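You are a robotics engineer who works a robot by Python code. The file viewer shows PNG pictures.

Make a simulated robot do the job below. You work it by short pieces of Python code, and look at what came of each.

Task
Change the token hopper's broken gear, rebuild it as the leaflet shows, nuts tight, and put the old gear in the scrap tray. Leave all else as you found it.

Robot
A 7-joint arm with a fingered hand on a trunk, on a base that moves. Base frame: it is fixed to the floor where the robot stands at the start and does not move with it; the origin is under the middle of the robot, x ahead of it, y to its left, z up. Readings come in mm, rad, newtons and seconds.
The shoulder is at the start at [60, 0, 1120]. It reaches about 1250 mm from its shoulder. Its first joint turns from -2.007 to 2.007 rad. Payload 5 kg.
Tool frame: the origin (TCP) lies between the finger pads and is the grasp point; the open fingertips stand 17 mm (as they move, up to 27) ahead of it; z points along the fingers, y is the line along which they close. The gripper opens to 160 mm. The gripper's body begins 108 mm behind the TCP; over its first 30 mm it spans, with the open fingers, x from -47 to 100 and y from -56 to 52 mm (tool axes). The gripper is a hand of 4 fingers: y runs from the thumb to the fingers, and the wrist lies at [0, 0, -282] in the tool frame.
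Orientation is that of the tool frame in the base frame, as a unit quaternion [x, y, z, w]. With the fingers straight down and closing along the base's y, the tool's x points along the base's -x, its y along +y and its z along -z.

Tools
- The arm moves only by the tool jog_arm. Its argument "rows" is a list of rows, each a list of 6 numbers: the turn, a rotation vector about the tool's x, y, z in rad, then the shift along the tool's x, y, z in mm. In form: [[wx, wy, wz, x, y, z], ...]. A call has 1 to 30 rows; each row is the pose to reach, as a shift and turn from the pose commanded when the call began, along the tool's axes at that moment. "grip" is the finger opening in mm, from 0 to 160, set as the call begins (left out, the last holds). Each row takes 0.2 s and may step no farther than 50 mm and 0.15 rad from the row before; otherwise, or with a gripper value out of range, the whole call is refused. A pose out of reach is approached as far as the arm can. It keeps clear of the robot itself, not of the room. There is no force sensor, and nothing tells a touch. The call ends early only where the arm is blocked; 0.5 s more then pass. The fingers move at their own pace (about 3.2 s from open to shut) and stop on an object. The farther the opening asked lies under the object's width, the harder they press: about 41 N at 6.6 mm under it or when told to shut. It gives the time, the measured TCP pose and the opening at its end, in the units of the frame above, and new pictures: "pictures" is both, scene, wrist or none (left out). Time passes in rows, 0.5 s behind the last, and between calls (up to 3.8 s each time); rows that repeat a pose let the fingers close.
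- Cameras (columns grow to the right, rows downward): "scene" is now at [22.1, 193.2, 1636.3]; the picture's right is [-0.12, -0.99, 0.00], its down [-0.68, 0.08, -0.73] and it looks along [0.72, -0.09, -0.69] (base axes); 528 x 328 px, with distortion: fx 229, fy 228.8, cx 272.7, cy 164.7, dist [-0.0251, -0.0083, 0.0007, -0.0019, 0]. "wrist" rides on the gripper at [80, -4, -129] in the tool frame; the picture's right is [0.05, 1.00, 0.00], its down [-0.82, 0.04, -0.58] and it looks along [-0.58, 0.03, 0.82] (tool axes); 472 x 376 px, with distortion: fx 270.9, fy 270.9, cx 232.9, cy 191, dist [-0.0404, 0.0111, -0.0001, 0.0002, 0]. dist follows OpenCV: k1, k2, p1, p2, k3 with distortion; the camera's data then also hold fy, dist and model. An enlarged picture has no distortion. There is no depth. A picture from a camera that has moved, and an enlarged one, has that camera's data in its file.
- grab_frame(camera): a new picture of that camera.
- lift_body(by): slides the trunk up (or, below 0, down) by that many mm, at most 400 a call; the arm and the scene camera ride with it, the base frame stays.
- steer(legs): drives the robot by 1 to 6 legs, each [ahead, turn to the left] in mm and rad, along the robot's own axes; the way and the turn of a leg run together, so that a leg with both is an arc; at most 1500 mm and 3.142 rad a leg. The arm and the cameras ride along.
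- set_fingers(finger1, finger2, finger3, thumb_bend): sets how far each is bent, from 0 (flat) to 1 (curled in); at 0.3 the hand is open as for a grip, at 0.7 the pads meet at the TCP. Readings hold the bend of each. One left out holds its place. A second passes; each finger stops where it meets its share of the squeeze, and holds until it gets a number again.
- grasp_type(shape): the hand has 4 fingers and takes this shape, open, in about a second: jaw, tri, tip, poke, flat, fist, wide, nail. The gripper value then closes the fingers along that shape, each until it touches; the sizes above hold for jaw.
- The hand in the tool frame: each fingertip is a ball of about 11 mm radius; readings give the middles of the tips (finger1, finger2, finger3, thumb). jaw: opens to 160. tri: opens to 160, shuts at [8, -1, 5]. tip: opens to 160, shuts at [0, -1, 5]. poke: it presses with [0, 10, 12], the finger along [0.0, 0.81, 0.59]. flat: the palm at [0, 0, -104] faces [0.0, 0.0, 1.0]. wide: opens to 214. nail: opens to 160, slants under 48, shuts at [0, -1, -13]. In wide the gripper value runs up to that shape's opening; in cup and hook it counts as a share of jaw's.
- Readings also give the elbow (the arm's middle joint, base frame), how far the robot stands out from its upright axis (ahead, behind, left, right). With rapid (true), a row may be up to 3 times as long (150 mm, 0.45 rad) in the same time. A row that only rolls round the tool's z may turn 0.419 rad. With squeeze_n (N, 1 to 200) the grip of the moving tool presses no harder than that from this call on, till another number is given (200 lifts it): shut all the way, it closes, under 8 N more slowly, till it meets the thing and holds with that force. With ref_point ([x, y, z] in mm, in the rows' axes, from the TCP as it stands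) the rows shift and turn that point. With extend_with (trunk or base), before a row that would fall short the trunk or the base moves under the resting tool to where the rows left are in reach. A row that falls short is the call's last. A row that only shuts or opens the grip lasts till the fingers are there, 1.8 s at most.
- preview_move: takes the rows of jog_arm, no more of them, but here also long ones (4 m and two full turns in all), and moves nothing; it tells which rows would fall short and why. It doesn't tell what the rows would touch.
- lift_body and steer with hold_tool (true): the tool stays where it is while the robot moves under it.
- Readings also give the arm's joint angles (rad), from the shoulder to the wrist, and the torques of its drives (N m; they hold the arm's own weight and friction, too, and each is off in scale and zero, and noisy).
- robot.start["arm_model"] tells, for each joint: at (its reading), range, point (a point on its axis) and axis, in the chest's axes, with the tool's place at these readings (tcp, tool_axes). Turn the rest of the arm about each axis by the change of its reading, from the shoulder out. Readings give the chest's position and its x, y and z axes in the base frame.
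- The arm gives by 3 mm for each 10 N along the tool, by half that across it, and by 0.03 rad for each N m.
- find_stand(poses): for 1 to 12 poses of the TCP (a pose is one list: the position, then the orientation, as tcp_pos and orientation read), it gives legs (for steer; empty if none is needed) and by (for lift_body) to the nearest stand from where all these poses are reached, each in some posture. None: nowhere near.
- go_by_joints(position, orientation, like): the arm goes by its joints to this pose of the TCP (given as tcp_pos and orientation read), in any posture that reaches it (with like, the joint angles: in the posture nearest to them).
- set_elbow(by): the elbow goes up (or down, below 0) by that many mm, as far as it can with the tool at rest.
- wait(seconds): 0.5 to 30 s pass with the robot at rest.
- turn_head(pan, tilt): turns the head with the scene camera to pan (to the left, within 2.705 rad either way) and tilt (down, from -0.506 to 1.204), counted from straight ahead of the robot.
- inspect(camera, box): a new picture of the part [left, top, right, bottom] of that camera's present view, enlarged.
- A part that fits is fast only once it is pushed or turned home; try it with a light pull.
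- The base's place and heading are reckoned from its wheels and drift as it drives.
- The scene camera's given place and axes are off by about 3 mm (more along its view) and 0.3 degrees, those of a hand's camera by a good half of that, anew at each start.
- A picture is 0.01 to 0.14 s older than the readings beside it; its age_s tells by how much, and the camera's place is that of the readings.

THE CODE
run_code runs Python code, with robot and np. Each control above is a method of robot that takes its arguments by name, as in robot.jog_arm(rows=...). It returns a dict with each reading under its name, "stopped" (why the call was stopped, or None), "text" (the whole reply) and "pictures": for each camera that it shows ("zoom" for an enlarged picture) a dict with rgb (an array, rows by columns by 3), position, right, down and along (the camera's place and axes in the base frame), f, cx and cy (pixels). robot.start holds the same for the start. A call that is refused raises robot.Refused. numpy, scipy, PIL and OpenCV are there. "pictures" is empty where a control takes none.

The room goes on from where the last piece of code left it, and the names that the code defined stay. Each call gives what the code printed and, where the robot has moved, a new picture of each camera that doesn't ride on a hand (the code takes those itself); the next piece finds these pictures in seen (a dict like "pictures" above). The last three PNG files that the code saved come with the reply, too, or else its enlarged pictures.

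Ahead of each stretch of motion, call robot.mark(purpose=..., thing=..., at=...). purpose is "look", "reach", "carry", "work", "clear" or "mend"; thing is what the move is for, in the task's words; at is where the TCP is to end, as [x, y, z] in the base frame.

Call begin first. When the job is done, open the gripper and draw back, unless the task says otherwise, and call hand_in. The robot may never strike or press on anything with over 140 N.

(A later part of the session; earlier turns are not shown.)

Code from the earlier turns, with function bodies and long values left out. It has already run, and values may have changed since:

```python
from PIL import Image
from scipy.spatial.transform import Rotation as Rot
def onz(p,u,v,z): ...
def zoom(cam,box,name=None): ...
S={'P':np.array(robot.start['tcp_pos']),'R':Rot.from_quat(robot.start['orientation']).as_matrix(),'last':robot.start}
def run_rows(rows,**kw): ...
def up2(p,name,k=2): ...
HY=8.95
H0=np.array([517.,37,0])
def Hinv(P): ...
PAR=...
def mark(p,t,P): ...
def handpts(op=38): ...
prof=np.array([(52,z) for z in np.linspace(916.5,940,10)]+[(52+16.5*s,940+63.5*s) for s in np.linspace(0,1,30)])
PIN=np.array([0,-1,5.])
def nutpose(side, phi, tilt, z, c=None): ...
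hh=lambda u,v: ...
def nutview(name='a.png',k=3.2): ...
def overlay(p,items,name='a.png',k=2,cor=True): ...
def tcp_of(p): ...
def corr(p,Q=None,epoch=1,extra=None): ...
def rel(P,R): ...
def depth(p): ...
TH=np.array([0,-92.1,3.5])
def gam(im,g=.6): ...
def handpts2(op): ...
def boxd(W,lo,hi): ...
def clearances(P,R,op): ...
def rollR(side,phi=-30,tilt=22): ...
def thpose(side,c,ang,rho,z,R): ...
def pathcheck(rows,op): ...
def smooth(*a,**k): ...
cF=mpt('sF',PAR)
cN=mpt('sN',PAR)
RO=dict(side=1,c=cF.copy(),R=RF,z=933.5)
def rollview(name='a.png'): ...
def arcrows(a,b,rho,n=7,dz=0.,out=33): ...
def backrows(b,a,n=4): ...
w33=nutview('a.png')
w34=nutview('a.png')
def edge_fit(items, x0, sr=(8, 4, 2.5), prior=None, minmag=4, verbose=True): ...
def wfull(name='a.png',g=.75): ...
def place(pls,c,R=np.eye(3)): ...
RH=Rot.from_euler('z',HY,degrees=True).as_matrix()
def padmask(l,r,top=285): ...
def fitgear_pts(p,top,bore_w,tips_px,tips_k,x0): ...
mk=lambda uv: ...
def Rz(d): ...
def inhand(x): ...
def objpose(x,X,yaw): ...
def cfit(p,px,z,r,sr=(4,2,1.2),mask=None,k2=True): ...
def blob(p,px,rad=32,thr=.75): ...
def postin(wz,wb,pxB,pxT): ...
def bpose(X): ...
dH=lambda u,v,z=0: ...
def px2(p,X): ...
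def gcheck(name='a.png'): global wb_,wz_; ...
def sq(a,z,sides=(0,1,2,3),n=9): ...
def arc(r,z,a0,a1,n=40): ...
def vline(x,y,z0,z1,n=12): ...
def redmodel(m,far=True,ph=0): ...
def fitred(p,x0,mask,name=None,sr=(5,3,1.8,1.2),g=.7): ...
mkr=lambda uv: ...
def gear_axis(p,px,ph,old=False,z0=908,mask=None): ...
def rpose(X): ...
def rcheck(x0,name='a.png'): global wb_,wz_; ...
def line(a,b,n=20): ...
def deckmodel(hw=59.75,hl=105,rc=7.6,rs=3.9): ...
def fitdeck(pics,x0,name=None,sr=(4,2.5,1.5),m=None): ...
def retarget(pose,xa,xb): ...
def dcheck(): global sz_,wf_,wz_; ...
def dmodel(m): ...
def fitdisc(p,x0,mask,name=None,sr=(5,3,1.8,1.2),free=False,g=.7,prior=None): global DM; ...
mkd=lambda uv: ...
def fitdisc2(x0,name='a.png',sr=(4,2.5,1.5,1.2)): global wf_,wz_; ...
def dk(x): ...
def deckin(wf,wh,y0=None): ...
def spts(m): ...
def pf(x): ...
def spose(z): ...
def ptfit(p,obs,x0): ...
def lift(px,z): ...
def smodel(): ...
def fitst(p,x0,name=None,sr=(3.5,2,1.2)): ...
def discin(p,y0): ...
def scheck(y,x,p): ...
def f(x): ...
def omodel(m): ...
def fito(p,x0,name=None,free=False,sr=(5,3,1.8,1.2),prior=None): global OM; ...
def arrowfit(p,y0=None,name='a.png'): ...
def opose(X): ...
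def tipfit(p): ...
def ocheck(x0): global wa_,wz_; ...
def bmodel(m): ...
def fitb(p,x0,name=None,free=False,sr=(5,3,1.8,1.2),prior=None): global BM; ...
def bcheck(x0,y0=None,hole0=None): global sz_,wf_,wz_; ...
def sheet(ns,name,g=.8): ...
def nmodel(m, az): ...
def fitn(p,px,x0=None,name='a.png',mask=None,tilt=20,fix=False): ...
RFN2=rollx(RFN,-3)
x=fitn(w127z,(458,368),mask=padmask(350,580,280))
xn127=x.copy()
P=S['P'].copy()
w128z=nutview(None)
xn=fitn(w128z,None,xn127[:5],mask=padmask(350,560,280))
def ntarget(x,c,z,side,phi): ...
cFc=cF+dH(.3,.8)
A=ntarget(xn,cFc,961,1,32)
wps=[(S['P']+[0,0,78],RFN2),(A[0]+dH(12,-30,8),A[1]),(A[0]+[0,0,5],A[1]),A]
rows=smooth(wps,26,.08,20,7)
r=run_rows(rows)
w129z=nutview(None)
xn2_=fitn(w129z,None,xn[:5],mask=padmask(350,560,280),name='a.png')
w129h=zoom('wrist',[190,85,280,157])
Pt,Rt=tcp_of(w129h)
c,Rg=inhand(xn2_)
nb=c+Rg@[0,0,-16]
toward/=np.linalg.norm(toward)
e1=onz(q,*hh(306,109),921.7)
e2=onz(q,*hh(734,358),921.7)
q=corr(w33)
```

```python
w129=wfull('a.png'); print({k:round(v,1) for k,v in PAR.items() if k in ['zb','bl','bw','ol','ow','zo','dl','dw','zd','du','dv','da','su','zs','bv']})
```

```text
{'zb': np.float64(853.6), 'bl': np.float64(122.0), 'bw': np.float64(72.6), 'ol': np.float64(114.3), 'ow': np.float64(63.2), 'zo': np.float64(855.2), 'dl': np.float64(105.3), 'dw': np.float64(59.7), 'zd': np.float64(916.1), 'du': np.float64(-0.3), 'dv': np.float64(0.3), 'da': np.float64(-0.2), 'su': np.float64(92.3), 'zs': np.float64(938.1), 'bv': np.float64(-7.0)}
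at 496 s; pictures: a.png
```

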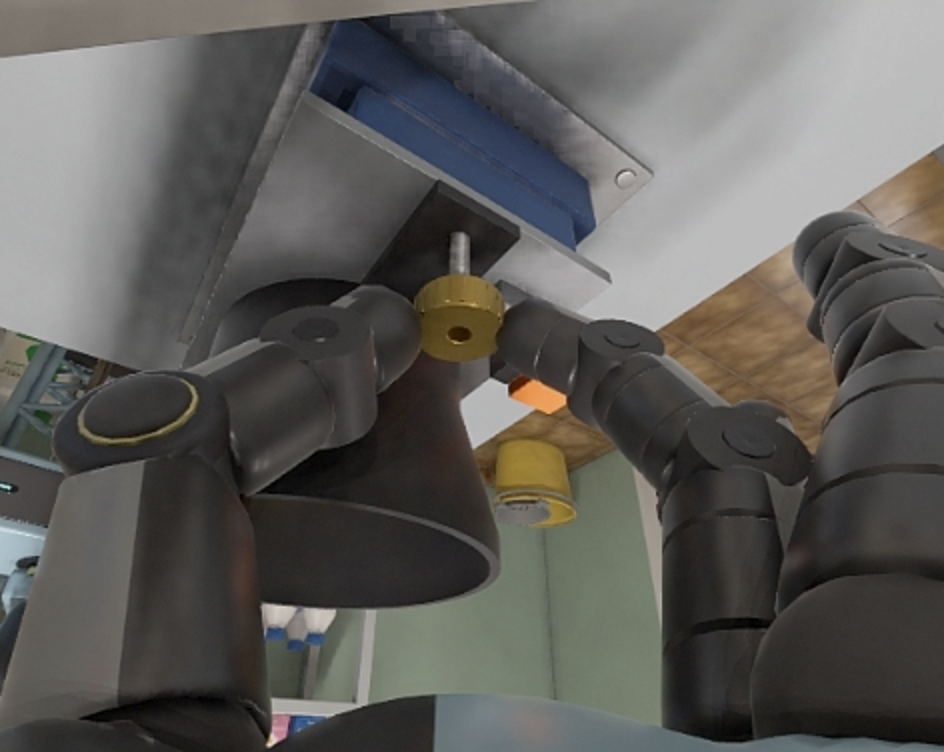

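```python
def hopfix(wf,side=1,name='b.png'):
    q=corr(wf)
    def mod(x):
        pl=[line((105.3*side,-55,916.1),(105.3*side,-22,916.1),14),line((105.3*side,25,916.1),(105.3*side,56,916.1),14),line((100*side,59.7,916.1),(20*side,59.7,916.1),20),line((102*side,-59.7,916.1),(90*side,-59.7,916.1),8)]
        if side<0: pl=[p_*[1,-1,1] for p_ in pl]
        return place(pl,H0+x[:3],Rz(HY+x[3]))
    y=edge_fit([(q,mod,None)],[-1.5,0,1,0],sr=(5,3,1.8,1.2),minmag=2)
    rim=lambda x:place([arc(68,1006.5,-10,150,60) if False else arc(68,1006.5,-130 if side>0 else 50,10 if side>0 else 190,60)],H0+x[:3],RH)
    y2=edge_fit([(q,rim,None)],y[:3],sr=(4,2.5,1.2),minmag=2)
    overlay(wf,[(p_,(0,255,0)) for p_ in mod(y)+rim(y2)],name);print('deck shift',RH.T@y[:3],'rim shift',RH.T@y2);return y,y2
y,y2=hopfix(w129)
q=corr(w129h);tip_=onz(q,*hh(415,544),938.1+y[2])-2.05*toward;print('stud',Hinv(tip_),'nut-stud',Hinv(Pt+Rt@nb)-Hinv(tip_))
```

```text
fit [ 1.58  2.77  2.3  -0.14] n [56] med 0.1
fit [-5.63 -3.14 -0.88] n [57] med 0.23
deck shift [2.01 2.48 2.3 ] rim shift [-6.07 -2.17 -0.88]
stud [ 91.67   1.25 940.4 ] nut-stud [ 0.43 -0.04  6.33]
at 496 s; pictures: b.png
```

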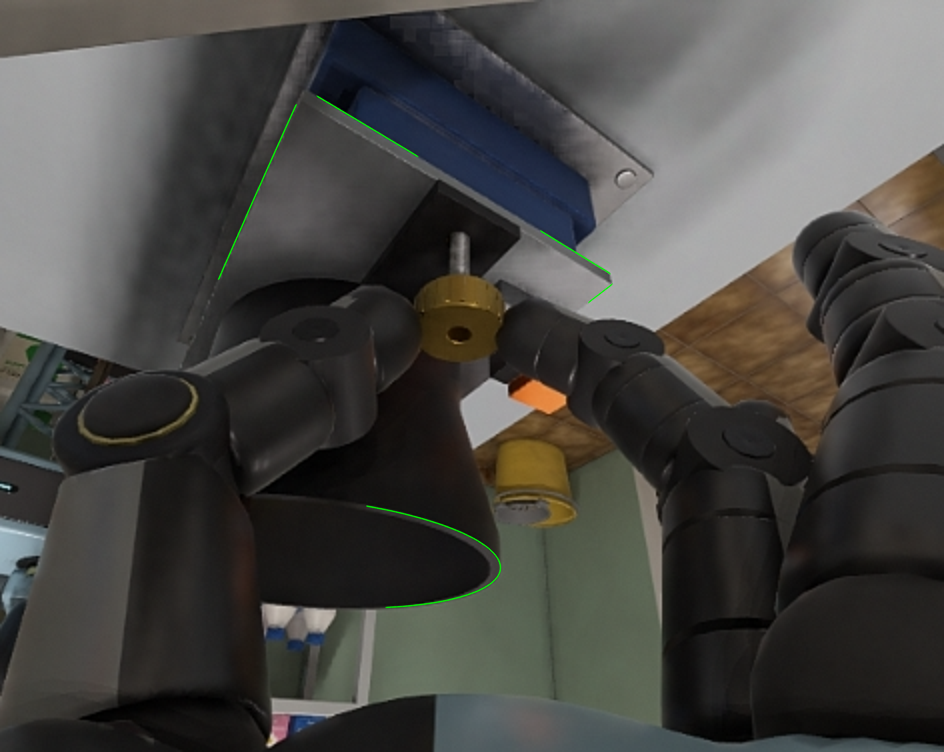

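```python
zA=zoom('wrist',[111,18,191,82]);zB=zoom('wrist',[262,108,342,172])
Image.fromarray(gam(zA['rgb'],.7)).resize((944,752),Image.BICUBIC).save('a.png');Image.fromarray(gam(zB['rgb'],.7)).resize((944,752),Image.BICUBIC).save('b.png')
```

```text
at 496 s; pictures: a.png, b.png
```

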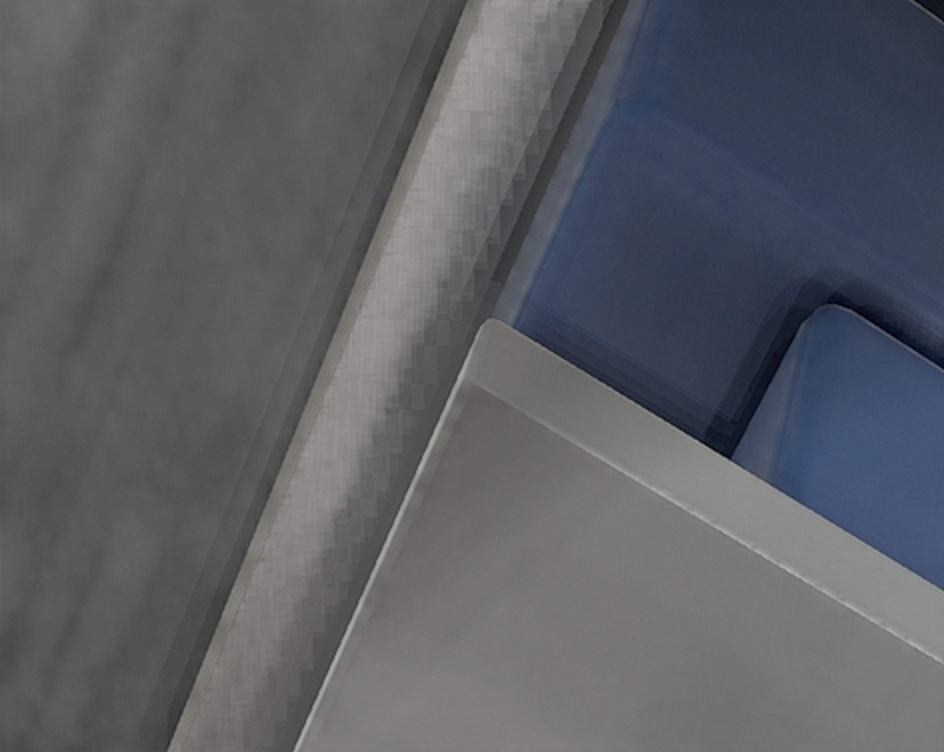

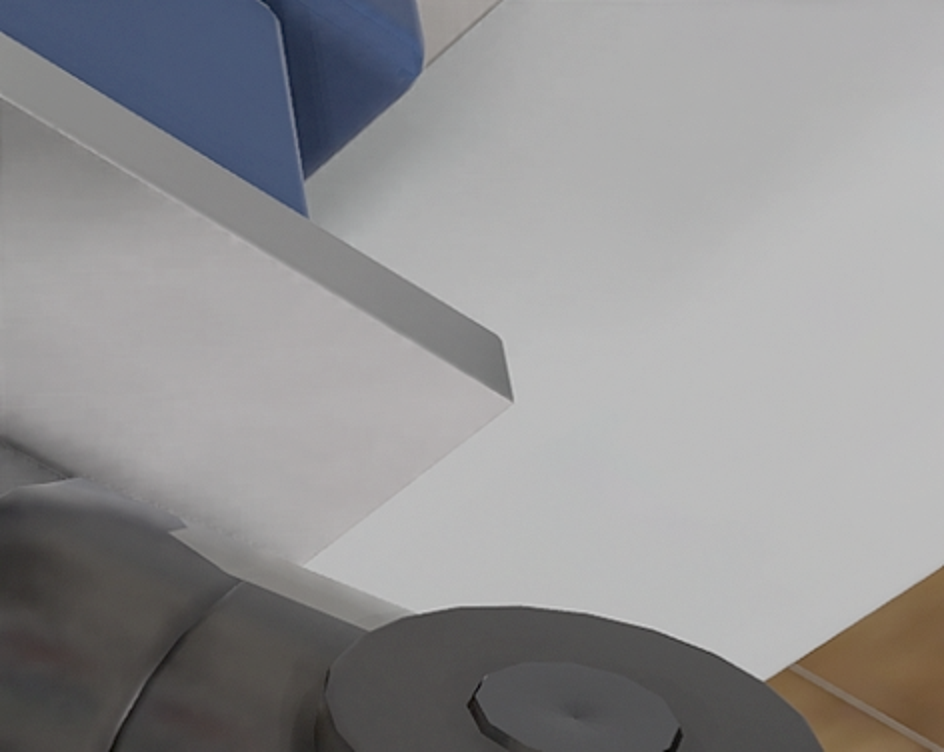

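```python
print(S['P'],Hinv(S['P']));print(S['last']['text'])
print(xn,xn2_,nb,cFc,cF,cN,TH,PIN)
w=wfull('a.png')
z=zoom('wrist',[160,90,320,300]);up2(z,'b.png')
```

```text
[614.38  57.84 965.88] [ 95.34   0.62 965.88]
time_s: 496.0
tcp_pos: [615.6, 58.0, 965.6]
orientation: [0.921, 0.347, -0.164, 0.067]
gripper_width: 21.6
shape: tip
bend: [0.27, 0.66, 0.27, 0.64]
fingertips: [[30.7, 95.0, 3.9], [-0.5, 19.3, 6.0], [-30.0, 93.8, 4.8], [0.6, -24.6, 4.2]]
joint angles: [-0.166, 0.649, -0.003, 1.323, -0.194, 1.47, 1.058]
joint torques: [-0.91, -61.44, -0.2, -21.73, -0.65, 0.47, 0.23]
elbow: [251.2, 53.4, 1372.7]
joints allow a turn about the tool's z of: [2.094, -4.538]
trunk travel left (down, up): [-355.0, 635.0]
robot x, y, heading: [-139.2, -3.7, -0.0]
stands out: [883.0, 310.0, 350.0, 350.0]
chest position: [-140.0, 0.2, 999.9]
chest axes: [[1.0, -0.0026, 0.0], [0.0026, 1.0, -0.0001], [0.0, 0.0001, 1.0]]
head pan, tilt: [-0.099, 0.86]
[-0.12 -1.51  5.24  0.35 20.4   0.  ] [ 0.1  -1.25  5.04  0.76 20.43  0.  ] [ 5.69 -1.45 20.03] [611.94  57.67 938.09] [611.78  56.83 938.09] [429.33  26.44 938.09] [  0.  -92.1   3.5] [ 0. -1.  5.]
at 496 s; pictures: a.png, b.png
```

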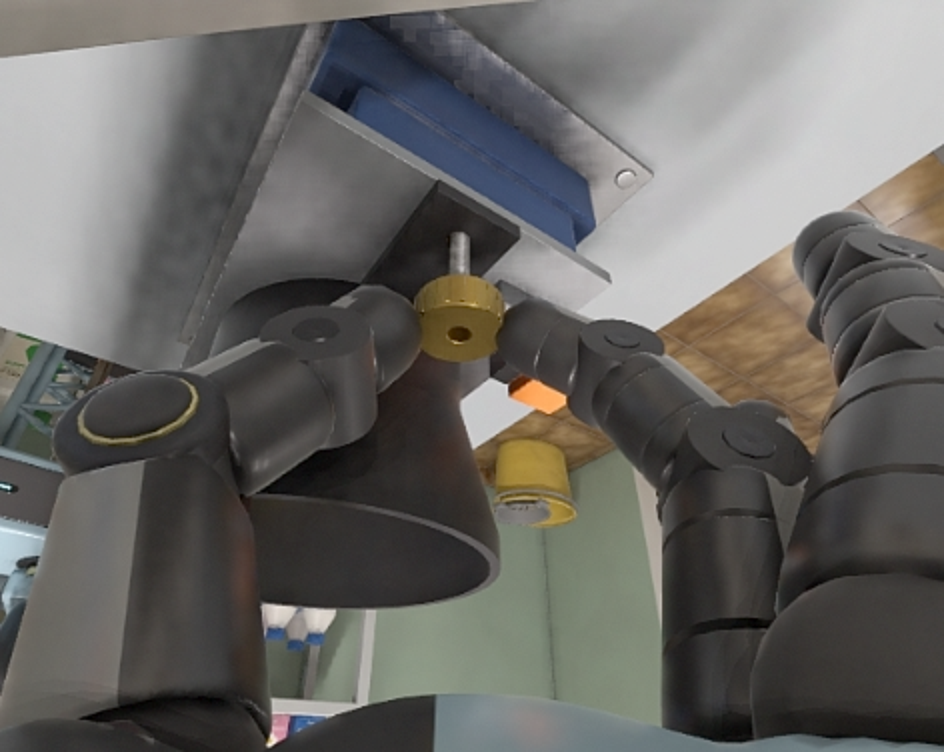

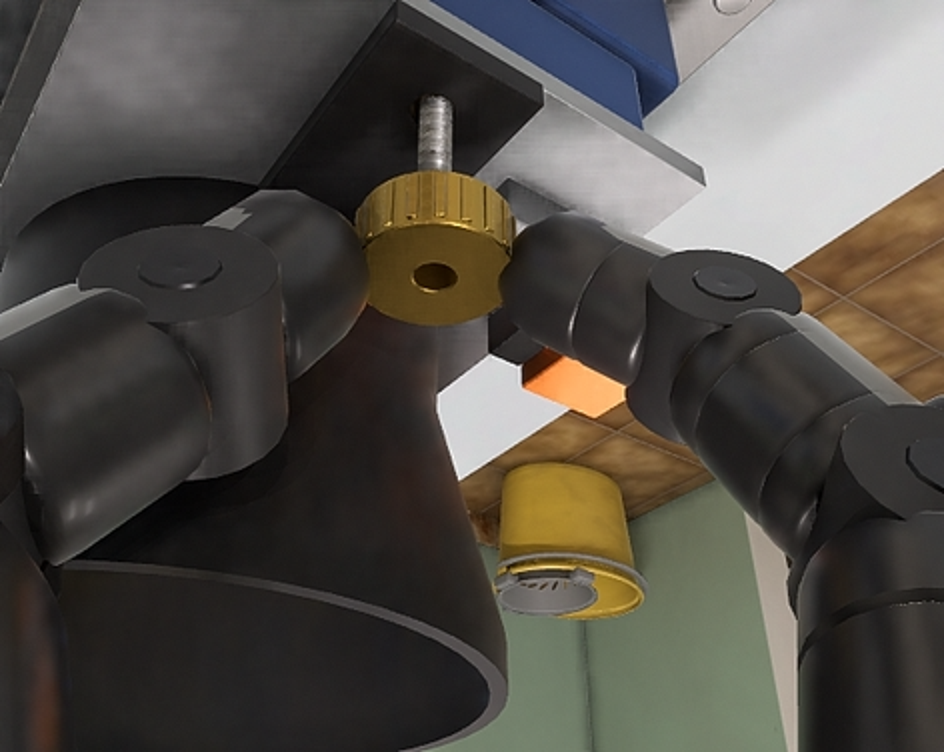

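```python
cFd=cFc+dH(-1.2*.85,-1.2*.53,0)
T1=ntarget(xn,cFd,956,1,32);T2=ntarget(xn,cFd,951,1,32)
mark('carry','far nut',ntarget(xn,cFd,941.3,1,32)[0])
r=run_rows([rel(*T1),rel(*ntarget(xn,cFd,953.5,1,32)),rel(*T2)])
w=wfull(None);x=fitn(w,None,x0=list(xn2_[:5]),name='a.png',mask=padmask(350,560,280));print(x,xn2_)
z=zoom('wrist',[190,100,270,200]);up2(z,'b.png')
```

```text
t 496.8 stop None H [ 93.45  -0.53 955.9 ] err [-0.77 -0.65  0.02] rerr mrad [-1. -2. -3.] w 21.6 q [-0.166, 0.654, -0.005, 1.339, -0.192, 1.45, 1.059] tq [-2.44, -60.52, -1.56, -20.71, -0.6, 0.54, 0.44]
fit [ 0.42 -1.39  4.8   1.35 22.26] n [117] med 0.2
[ 0.42 -1.39  4.8   1.35 22.26  0.  ] [ 0.1  -1.25  5.04  0.76 20.43  0.  ]
at 497 s; pictures: scene, a.png, b.png
```

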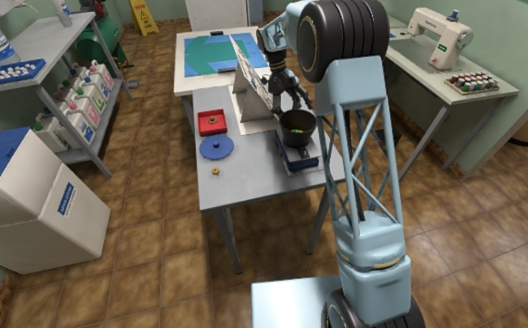

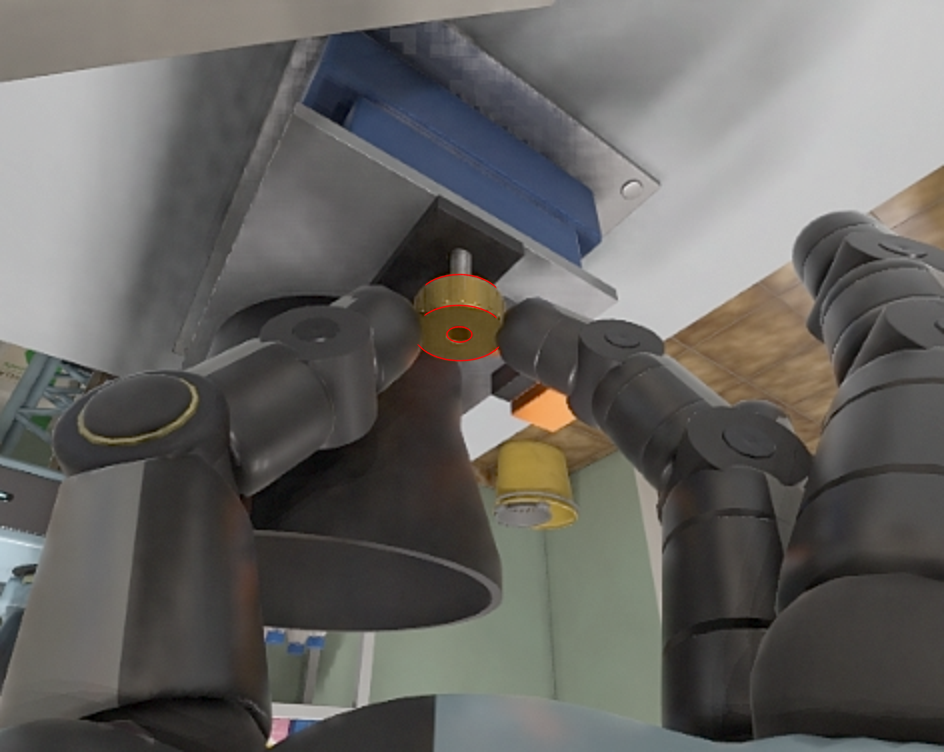

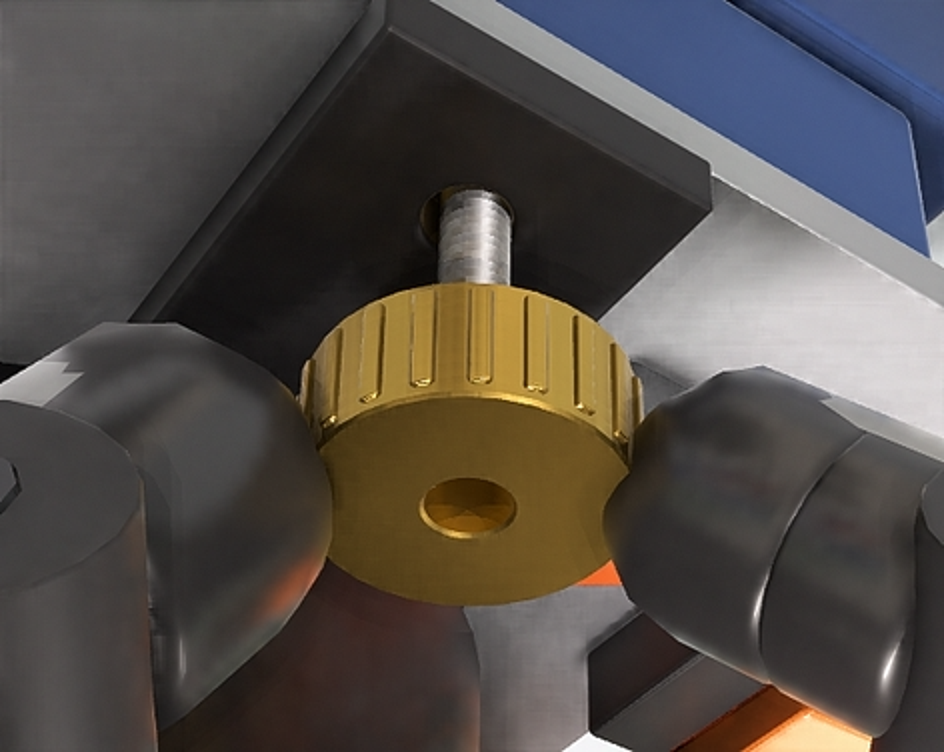

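```python
cFd=cFc+dH(-.5*.85,-.5*.53+.2,0)
for ph in (32,20,10,0,-10,-20):
    print(ph,clearances(*ntarget(xn,cFd,940.5,1,ph),22))
r=run_rows([rel(*ntarget(xn,cFd,z_,1,32)) for z_ in (948,944.5,942,941)])
w=wfull(None);x=fitn(w,None,x0=list(xn2_[:5]),name='a.png',mask=padmask(350,560,280));print(x,xn2_)
z=zoom('wrist',[190,100,270,200]);up2(z,'b.png')
```

```text
32 {'bowl': 13, 'leaf': 18, 'rib': 13, 'sens': 40, 'deck': 13}
20 {'bowl': 21, 'leaf': 28, 'rib': 10, 'sens': 34, 'deck': 13}
10 {'bowl': 26, 'leaf': 33, 'rib': 7, 'sens': 28, 'deck': 13}
0 {'bowl': 30, 'leaf': 24, 'rib': 4, 'sens': 21, 'deck': 13}
-10 {'bowl': 26, 'leaf': 19, 'rib': 3, 'sens': 15, 'deck': 13}
-20 {'bowl': 14, 'leaf': 18, 'rib': 3, 'sens': 10, 'deck': 13}
t 497.9 stop None H [ 95.57   0.64 946.4 ] err [0.63 0.19 0.52] rerr mrad [-1. -2. -3.] w 21.4 q [-0.166, 0.663, -0.005, 1.346, -0.192, 1.435, 1.065] tq [-1.45, -58.03, -1.17, -18.69, -0.45, 0.08, 0.31]
fit [ 0.45 -1.38  4.22  1.14 21.06] n [119] med 0.21
[ 0.45 -1.38  4.22  1.14 21.06  0.  ] [ 0.1  -1.25  5.04  0.76 20.43  0.  ]
at 498 s; pictures: scene, a.png, b.png
```

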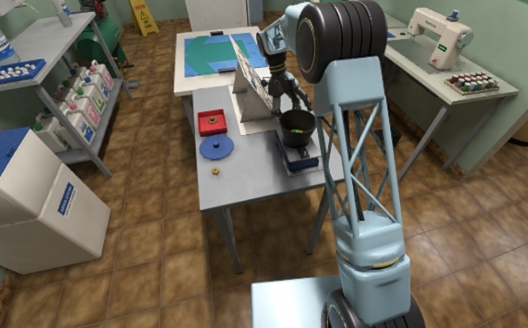

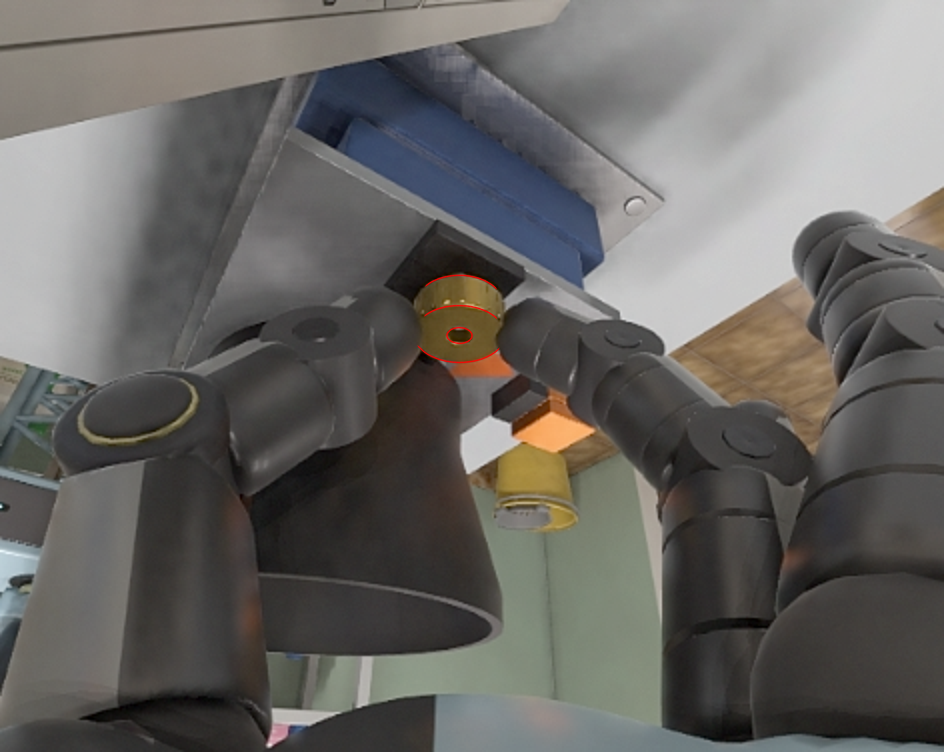

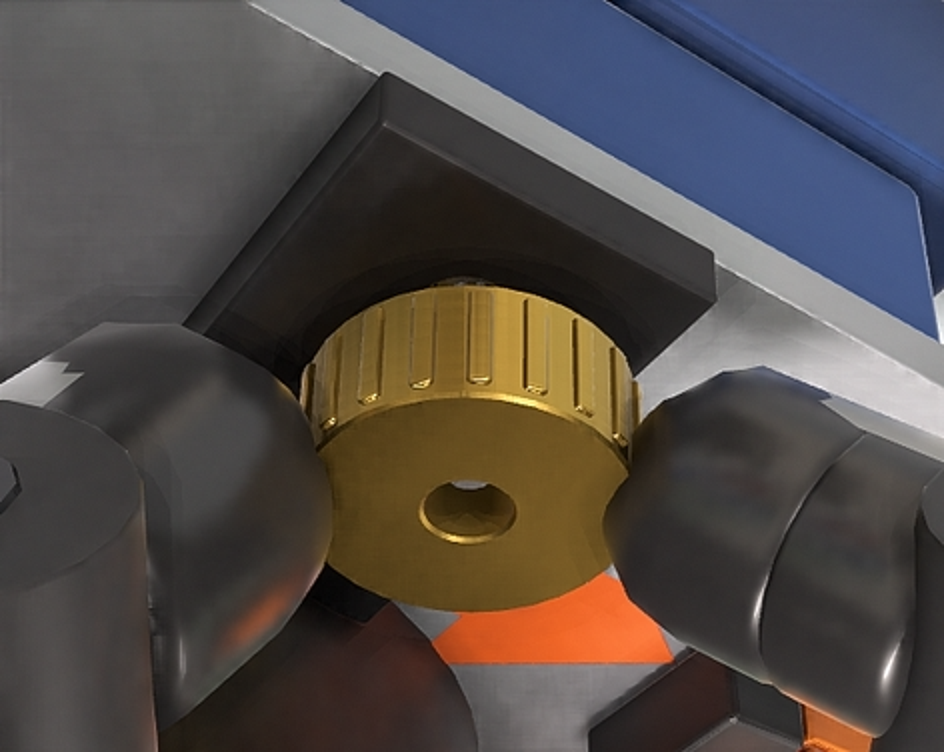

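```python
print(RO)
def clr2(P,R):
    # idle fingers as they stand under squeeze
    pts=[]
    for x in (30,-30):
        c=np.array([(x,95,4.5),(x,88,-20),(x,70,-58),(x,34,-109)],float)
        for i in range(3):
            for s in np.linspace(0,1,7): pts.append(c[i]+(c[i+1]-c[i])*s)
    W=np.array([Hinv(P+R@x) for x in pts]);rho=np.hypot(W[:,0],W[:,1]);Rs=13
    d=np.hypot(rho[:,None]-prof[:,0],W[:,2:3]-prof[:,1]).min(1)-Rs
    return dict(bowl=round(d.min()),sens=round((boxd(W,(43,-85,851),(67,-53.5,941))-Rs).min()),deck=round((boxd(W,(-105,-60,851),(105,60,916.2))-Rs).min()),tips=np.round(W[[0,21]]))
for ph in (32,20,10,0,-10,-20):
    print(ph,clr2(*ntarget(xn,cFd,940.5,1,ph)))
Rr=rollR(1,-20,24)
for ang in (-15,15,45,80,112):
    print(ang,[clearances(thpose(1,cF,ang,rho,936,Rr),Rr,160) for rho in (15,)],Hinv(thpose(1,cF,ang,15,936,Rr)))
```

```text
{'side': 1, 'c': array([611.78,  56.83, 938.09]), 'R': array([[ 0.9 , -0.18, -0.4 ],
       [-0.17, -0.98,  0.08],
       [-0.41,  0.  , -0.91]]), 'z': 937.8999999999997}
32 {'bowl': 56, 'sens': 42, 'deck': 40, 'tips': array([[168., -66., 931.],
       [120., -96., 952.]])}
20 {'bowl': 48, 'sens': 24, 'deck': 40, 'tips': array([[152., -80., 931.],
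       [100., -99., 952.]])}
10 {'bowl': 40, 'sens': 10, 'deck': 33, 'tips': array([[137., -89., 931.],
       [ 82., -99., 952.]])}
0 {'bowl': 30, 'sens': 2, 'deck': 29, 'tips': array([[121., -96., 931.],
       [ 65., -96., 952.]])}
-10 {'bowl': 19, 'sens': -1, 'deck': 29, 'tips': array([[104., -99., 931.],
       [ 49., -89., 952.]])}
-20 {'bowl': 7, 'sens': 2, 'deck': 28, 'tips': array([[  86., -100.,  931.],
       [  34.,  -80.,  952.]])}
-15 [{'bowl': 41, 'leaf': 53, 'rib': 20, 'sens': 50, 'deck': 8}] [ 76.93 -90.87 939.2 ]
15 [{'bowl': 40, 'leaf': 48, 'rib': 25, 'sens': 55, 'deck': 8}] [ 76.93 -83.1  939.2 ]
45 [{'bowl': 35, 'leaf': 47, 'rib': 28, 'sens': 56, 'deck': 8}] [ 73.05 -76.38 939.2 ]
80 [{'bowl': 27, 'leaf': 51, 'rib': 29, 'sens': 55, 'deck': 8}] [ 65.05 -72.21 939.2 ]
112 [{'bowl': 19, 'leaf': 58, 'rib': 26, 'sens': 50, 'deck': 8}] [ 56.82 -73.08 939.2 ]
at 498 s; pictures: none, as the robot has not moved
```

```python
mark('work','far nut',ntarget(xn,cFd,940.2,1,10)[0])
r=run_rows([rel(*ntarget(xn,cFd,z_,1,ph)) for z_,ph in ((940.5,29),(940.3,23),(940.2,16),(940.2,10))])
w=wfull(None);x=fitn(w,None,x0=list(xn2_[:5]),name='a.png',mask=padmask(350,560,280));print(x,xn2_)
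z=zoom('wrist',[190,100,270,200]);up2(z,'b.png')
```

```text
t 499.0 stop None H [ 94.71  -0.84 945.8 ] err [ 0.14 -0.48  0.72] rerr mrad [-6. -3.  0.] w 21.7 q [-0.157, 0.693, -0.065, 1.295, -0.054, 1.497, 1.344] tq [-0.76, -58.54, -2.25, -18.73, -0.72, 0.36, 0.33]
fit [ 0.03 -1.27  3.67  0.71 20.41] n [115] med 0.22
[ 0.03 -1.27  3.67  0.71 20.41  0.  ] [ 0.1  -1.25  5.04  0.76 20.43  0.  ]
at 499 s; pictures: scene, a.png, b.png
```

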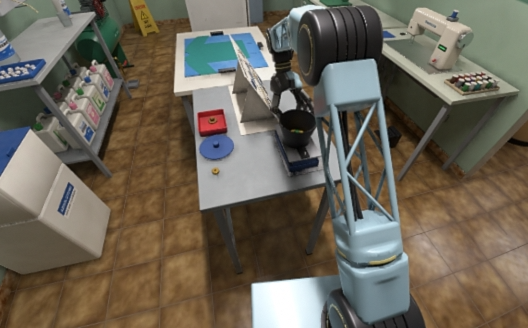

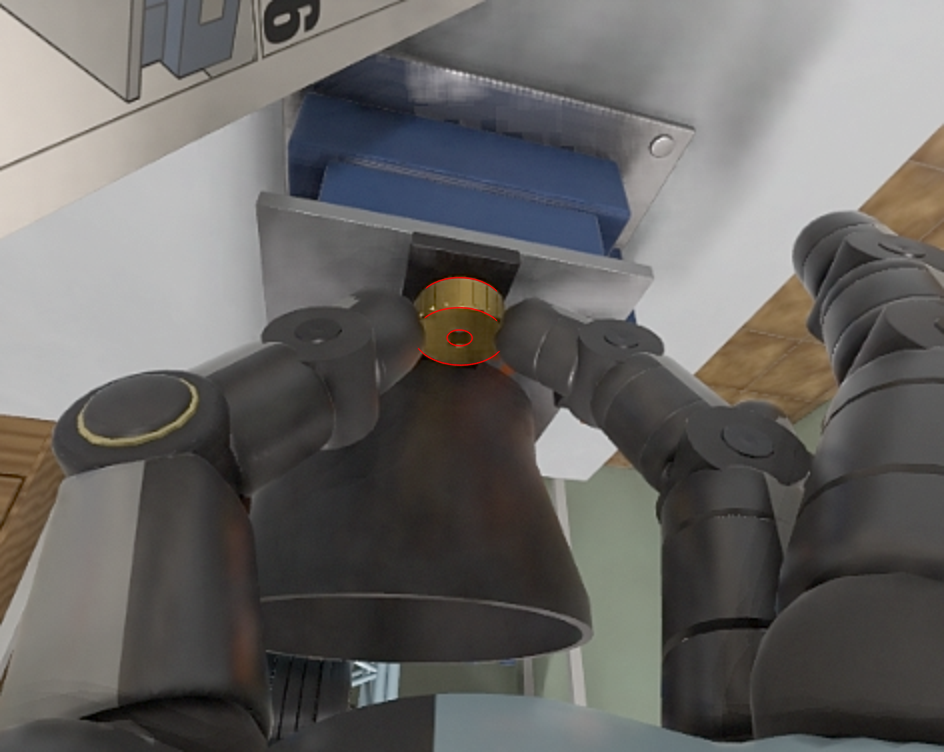

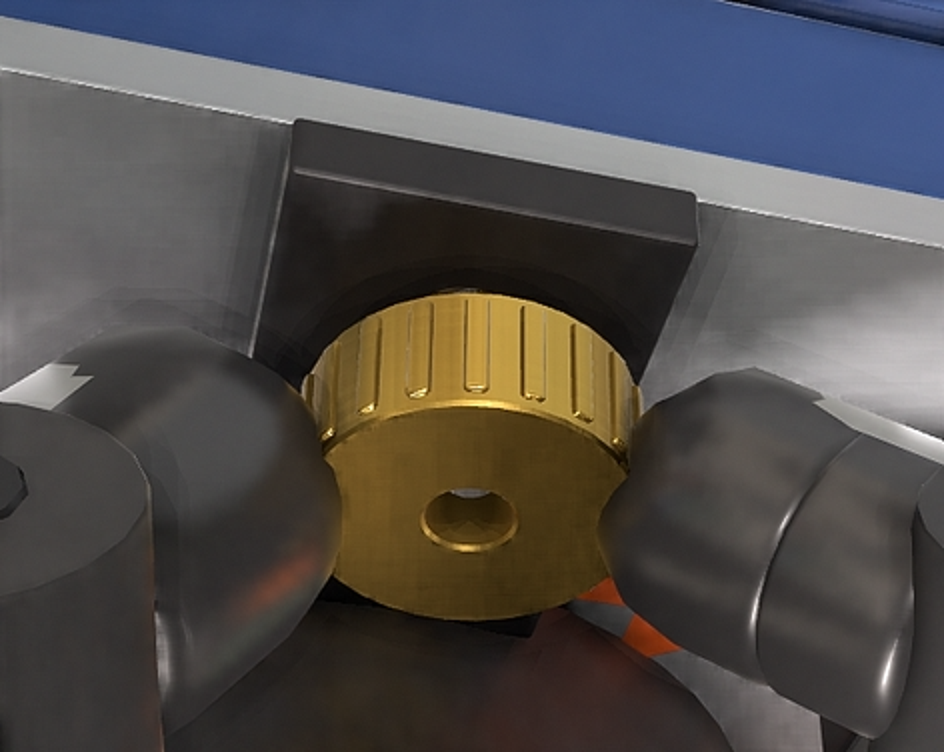

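```python
from scipy.spatial.transform import Slerp
def hp_i(op):
    a,ra=handpts(22);b,rb=handpts2(160);s=np.clip((op-22)/138,0,1);P_=a+(b-a)*s
    P_[:56,2]+=10*4*s*(1-s)*np.r_[np.linspace(1,0,21),np.linspace(1,0,21),np.zeros(14)]
    return P_,ra
def clr_i(P,R,op,c):
    global handpts2
    keep=handpts2;pts=hp_i(op)
    handpts2=lambda o:pts
    try: d=clearances(P,R,op)
    finally: handpts2=keep
    W=P+pts[0]@R.T;dr=np.hypot(W[:,0]-c[0],W[:,1]-c[1])-12.9;dz=W[:,2]-941.3
    d['nut']=round((np.hypot(np.maximum(dr,0),np.maximum(dz,0))-pts[1]).min())
    return d
RO=dict(side=1,c=cF.copy(),R=rollR(1,-20,24),z=936.5)
P0,R0=S['P'].copy(),S['R'].copy();sl=Slerp([0,1],Rot.from_matrix([R0,RO['R']]))
th0=P0+R0@np.array([0,-24.6,4.2]);print(Hinv(th0))
n=14;rowsT=[]
for k in range(1,n+1):
    s=k/n;op=min(160,22+50*.2*k);R=sl(np.clip((s-.35)/.65,0,1)).as_matrix()
    rho=np.interp(s,[0,.15,.35,.8,1],[24,29,37,37,33]);ang=np.radians(HY+np.interp(s,[0,1],[100,112]));z=np.interp(s,[0,.07,.35,.75,1],[th0[2],th0[2]+1,953,950,940])
    thp=np.array([cF[0]+rho*np.cos(ang),cF[1]+rho*np.sin(ang),z]);P=thp-R@np.array([0,np.interp(op,[22,160],[-24.6,TH[1]]),3.8])
    rowsT.append(rel(P,R));print(k,round(op),Hinv(P).round(),clr_i(P,R,op,cF),clr_i(P,R,max(22,op-15),cF)['nut'],clr2(P,R)['sens'])
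```

```text
[ 88.91  23.6  941.  ]
1 32 [ 94.  -3. 946.] {'bowl': 25, 'leaf': 34, 'rib': 4, 'sens': 25, 'deck': 11, 'nut': 0} -5 12
2 42 [ 94.  -5. 949.] {'bowl': 24, 'leaf': 36, 'rib': 5, 'sens': 22, 'deck': 11, 'nut': 3} -5 15
3 52 [ 94.  -8. 951.] {'bowl': 23, 'leaf': 37, 'rib': 6, 'sens': 19, 'deck': 12, 'nut': 6} -2 18
4 62 [ 94. -10. 954.] {'bowl': 22, 'leaf': 39, 'rib': 7, 'sens': 18, 'deck': 14, 'nut': 9} 2 21
5 72 [ 93. -12. 957.] {'bowl': 21, 'leaf': 41, 'rib': 8, 'sens': 18, 'deck': 16, 'nut': 12} 5 24
6 82 [ 90. -18. 956.] {'bowl': 21, 'leaf': 42, 'rib': 9, 'sens': 12, 'deck': 15, 'nut': 12} 5 25
7 92 [ 87. -23. 956.] {'bowl': 20, 'leaf': 45, 'rib': 15, 'sens': 6, 'deck': 14, 'nut': 12} 5 28
8 102 [ 83. -28. 955.] {'bowl': 20, 'leaf': 48, 'rib': 24, 'sens': 0, 'deck': 14, 'nut': 12} 6 30
9 112 [ 79. -33. 954.] {'bowl': 19, 'leaf': 51, 'rib': 34, 'sens': 4, 'deck': 14, 'nut': 12} 6 33
10 122 [ 74. -38. 954.] {'bowl': 17, 'leaf': 53, 'rib': 45, 'sens': 13, 'deck': 15, 'nut': 12} 6 36
11 132 [ 68. -43. 952.] {'bowl': 16, 'leaf': 54, 'rib': 49, 'sens': 21, 'deck': 15, 'nut': 12} 6 41
12 142 [ 62. -48. 949.] {'bowl': 14, 'leaf': 54, 'rib': 48, 'sens': 30, 'deck': 14, 'nut': 9} 4 46
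13 152 [ 56. -53. 946.] {'bowl': 12, 'leaf': 55, 'rib': 45, 'sens': 39, 'deck': 13, 'nut': 7} 2 50
14 160 [ 50. -56. 943.] {'bowl': 11, 'leaf': 56, 'rib': 43, 'sens': 47, 'deck': 12, 'nut': 4} -1 53
at 499 s; pictures: none, as the robot has not moved
```

```python
rowsT=[]
for k in range(1,n+1):
    s=k/n;op=min(160,22+50*.2*k);R=sl(np.clip((s-.45)/.55,0,1)).as_matrix()
    rho=np.interp(s,[0,.15,.35,.8,1],[24,29,36,36,33]);ang=np.radians(HY+np.interp(s,[0,1],[100,108]));z=np.interp(s,[0,.07,.4,.7,1],[th0[2],th0[2]+1,960,959,941])
    thp=np.array([cF[0]+rho*np.cos(ang),cF[1]+rho*np.sin(ang),z]);P=thp-R@np.array([0,np.interp(op,[22,160],[-24.6,TH[1]]),3.8])
    rowsT.append(rel(P,R));print(k,round(op),Hinv(P).round(),clr_i(P,R,op,cF),clr_i(P,R,max(22,op-15),cF),clr2(P,R)['sens'])
```

```text
1 32 [ 94.  -3. 946.] {'bowl': 25, 'leaf': 34, 'rib': 5, 'sens': 25, 'deck': 11, 'nut': 0} {'bowl': 25, 'leaf': 34, 'rib': 6, 'sens': 27, 'deck': 13, 'nut': -5} 12
2 42 [ 94.  -5. 950.] {'bowl': 24, 'leaf': 36, 'rib': 6, 'sens': 22, 'deck': 12, 'nut': 3} {'bowl': 23, 'leaf': 36, 'rib': 9, 'sens': 26, 'deck': 16, 'nut': -4} 16
3 52 [ 94.  -8. 954.] {'bowl': 23, 'leaf': 37, 'rib': 8, 'sens': 20, 'deck': 15, 'nut': 5} {'bowl': 22, 'leaf': 38, 'rib': 10, 'sens': 23, 'deck': 17, 'nut': -1} 20
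4 62 [ 94. -10. 958.] {'bowl': 22, 'leaf': 39, 'rib': 10, 'sens': 19, 'deck': 17, 'nut': 8} {'bowl': 21, 'leaf': 40, 'rib': 12, 'sens': 20, 'deck': 19, 'nut': 2} 24
5 72 [ 94. -13. 962.] {'bowl': 21, 'leaf': 42, 'rib': 13, 'sens': 20, 'deck': 20, 'nut': 12} {'bowl': 20, 'leaf': 42, 'rib': 14, 'sens': 20, 'deck': 22, 'nut': 5} 28
6 82 [ 95. -18. 964.] {'bowl': 20, 'leaf': 44, 'rib': 18, 'sens': 22, 'deck': 23, 'nut': 12} {'bowl': 18, 'leaf': 45, 'rib': 16, 'sens': 21, 'deck': 23, 'nut': 6} 33
7 92 [ 93. -23. 963.] {'bowl': 19, 'leaf': 47, 'rib': 22, 'sens': 17, 'deck': 22, 'nut': 13} {'bowl': 18, 'leaf': 47, 'rib': 17, 'sens': 17, 'deck': 23, 'nut': 6} 34
8 102 [ 89. -29. 963.] {'bowl': 19, 'leaf': 49, 'rib': 28, 'sens': 11, 'deck': 22, 'nut': 13} {'bowl': 17, 'leaf': 50, 'rib': 22, 'sens': 10, 'deck': 22, 'nut': 6} 37
9 112 [ 84. -34. 963.] {'bowl': 18, 'leaf': 52, 'rib': 37, 'sens': 9, 'deck': 23, 'nut': 13} {'bowl': 16, 'leaf': 54, 'rib': 30, 'sens': 4, 'deck': 22, 'nut': 7} 39
10 122 [ 79. -39. 962.] {'bowl': 18, 'leaf': 53, 'rib': 47, 'sens': 15, 'deck': 23, 'nut': 14} {'bowl': 15, 'leaf': 56, 'rib': 39, 'sens': 7, 'deck': 21, 'nut': 7} 41
11 132 [ 73. -43. 957.] {'bowl': 17, 'leaf': 53, 'rib': 51, 'sens': 23, 'deck': 20, 'nut': 13} {'bowl': 15, 'leaf': 57, 'rib': 43, 'sens': 15, 'deck': 18, 'nut': 6} 42
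12 142 [ 66. -48. 953.] {'bowl': 16, 'leaf': 53, 'rib': 49, 'sens': 31, 'deck': 17, 'nut': 10} {'bowl': 15, 'leaf': 57, 'rib': 42, 'sens': 24, 'deck': 15, 'nut': 5} 46
13 152 [ 59. -53. 949.] {'bowl': 14, 'leaf': 54, 'rib': 47, 'sens': 39, 'deck': 15, 'nut': 8} {'bowl': 13, 'leaf': 58, 'rib': 40, 'sens': 32, 'deck': 12, 'nut': 2} 50
14 160 [ 52. -56. 944.] {'bowl': 12, 'leaf': 54, 'rib': 44, 'sens': 46, 'deck': 13, 'nut': 5} {'bowl': 12, 'leaf': 59, 'rib': 37, 'sens': 40, 'deck': 9, 'nut': -1} 52
at 499 s; pictures: none, as the robot has not moved
```

```python
mark('reach','far nut',thpose(1,cF,108,33,941,RO['R']))
r=run_rows(rowsT,grip=160,squeeze_n=200)
print(r['fingertips'])
w=wfull('b.png');z=rollview('a.png');print(depth(z))
```

```text
t 502.2 stop None H [ 53.89 -56.58 945.4 ] err [ 1.66 -0.68  0.93] rerr mrad [-6. -4.  5.] w 159.9 q [-0.054, 0.667, -0.133, 1.363, 0.122, 1.531, 1.651] tq [-0.05, -59.63, -2.1, -19.18, -0.4, 0.59, 0.11]
[[30.2, 123.8, -15.3], [0.2, 90.4, 5.6], [-29.7, 124.1, -12.1], [0.2, -92.5, 4.2]]
Traceback (most recent call last):
  File "code244", line 4, in <module>
    w=wfull('b.png');z=rollview('a.png');print(depth(z))
                                               ~~~~~^^^
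  File "code43", line 10, in depth
    u,v=findstud(p);im=p['rgb'].astype(float);g=im[...,0]-im[...,2]
        ~~~~~~~~^^^
  File "code42", line 5, in findstud
    holes=ndi.binary_fill_holes(m)&~m;lab,n=ndi.label(holes);hb=np.argmax(np.bincount(lab.ravel())[1:])+1
                                                                ~~~~~~~~~^^^^^^^^^^^^^^^^^^^^^^^^^^^^^^
ValueError: attempt to get argmax of an empty sequence
at 502 s; pictures: scene, b.png, a.png
```

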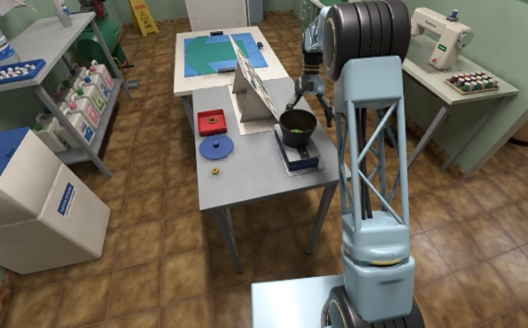

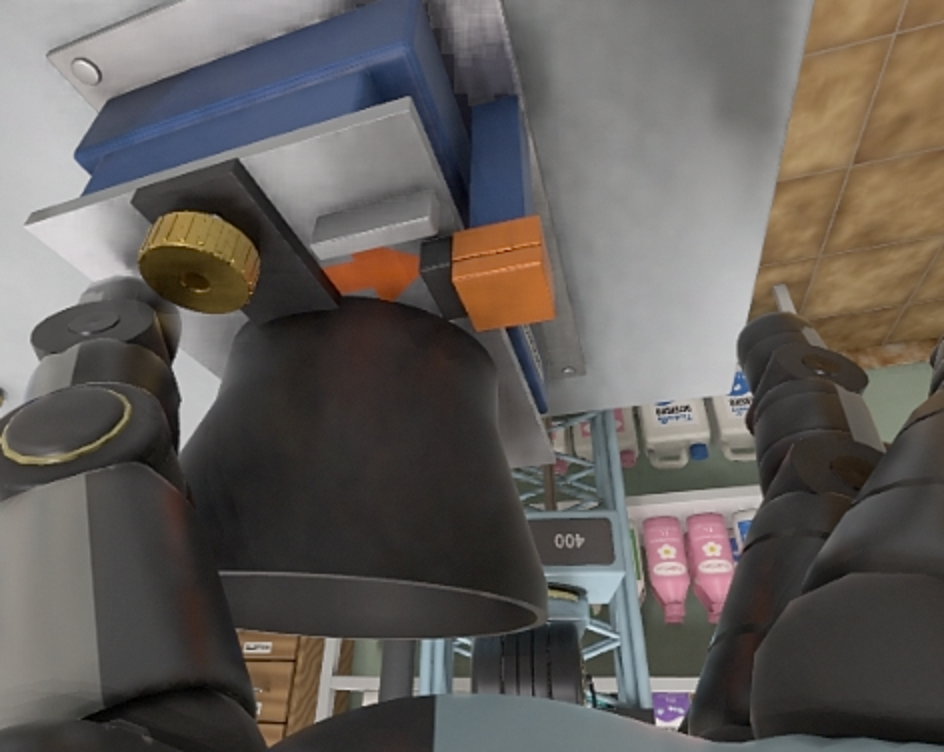

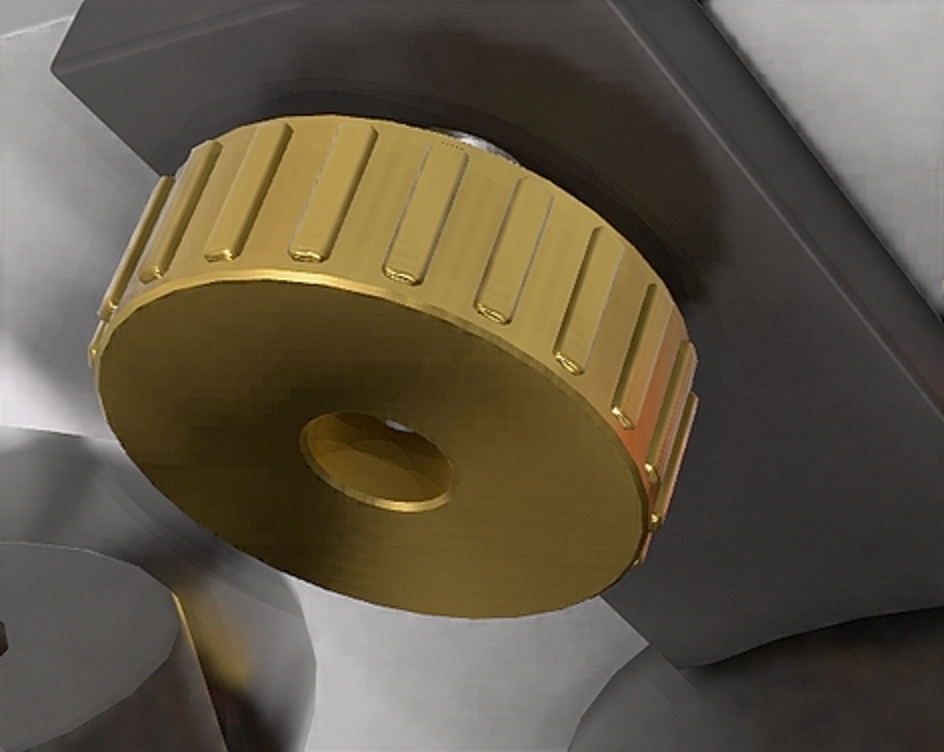

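```python
zF0=z
RO['z']=936.8
mark('work','far nut',thpose(1,cF,108,33,936,RO['R']))
rows=arcrows(108,-15,16,7,-.6);rows+=backrows(-15,108)
print(pathcheck(rows,160))
r=run_rows(rows)
z=rollview('a.png');zF1=z
```

```text
{'bowl': 14, 'leaf': 29, 'rib': 20, 'sens': 40, 'deck': 8}
t 505.7 stop None H [ 53.34 -57.41 939.3 ] err [ 1.38 -1.6  -0.1 ] rerr mrad [-2. -4.  2.] w 160.0 q [-0.058, 0.67, -0.141, 1.368, 0.129, 1.52, 1.644] tq [-2.85, -59.88, -2.18, -19.89, -0.35, 0.86, 0.24]
at 506 s; pictures: scene, a.png
```

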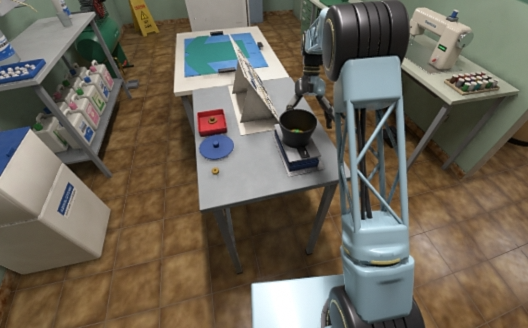

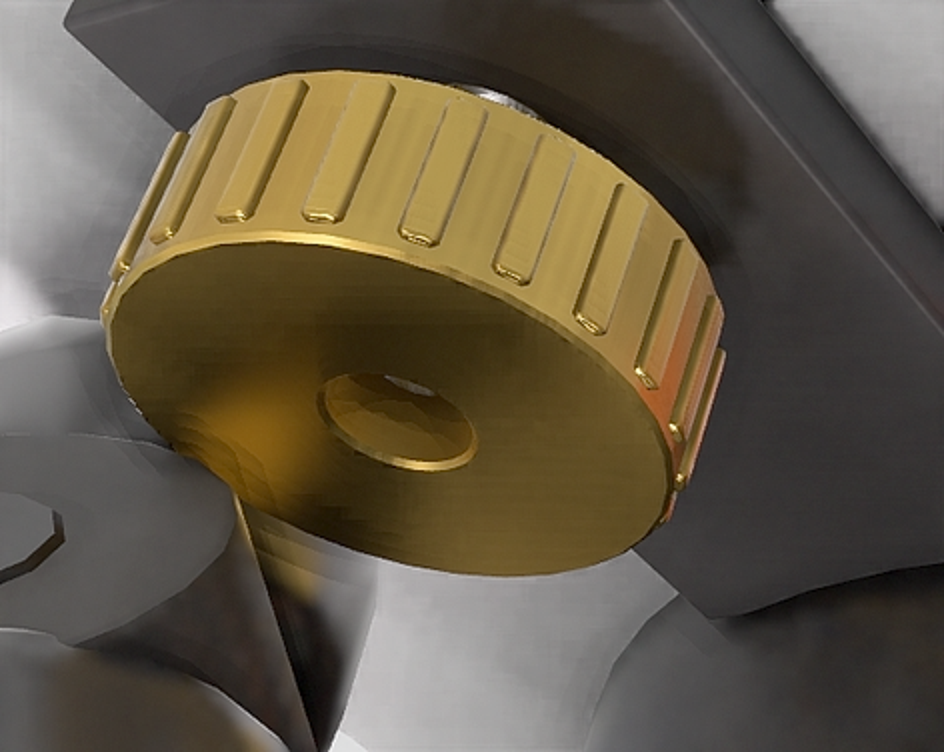

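```python
def passes(n,rho=15,dz=-.5,a=108,b=-15):
    rows=[]
    for i in range(n):
        rows+=arcrows(a,b,rho,7,dz);rows+=backrows(b,a)
    return rows
r=run_rows(passes(2))
z=rollview('a.png');zF2=z
```

```text
t 512.1 stop None H [ 52.93 -57.44 938.3 ] err [ 0.98 -1.7  -0.1 ] rerr mrad [-2. -4.  2.] w 159.9 q [-0.054, 0.668, -0.134, 1.374, 0.126, 1.517, 1.648] tq [-3.3, -62.79, -1.05, -20.2, -0.32, 0.7, 0.49]
at 512 s; pictures: scene, a.png
```

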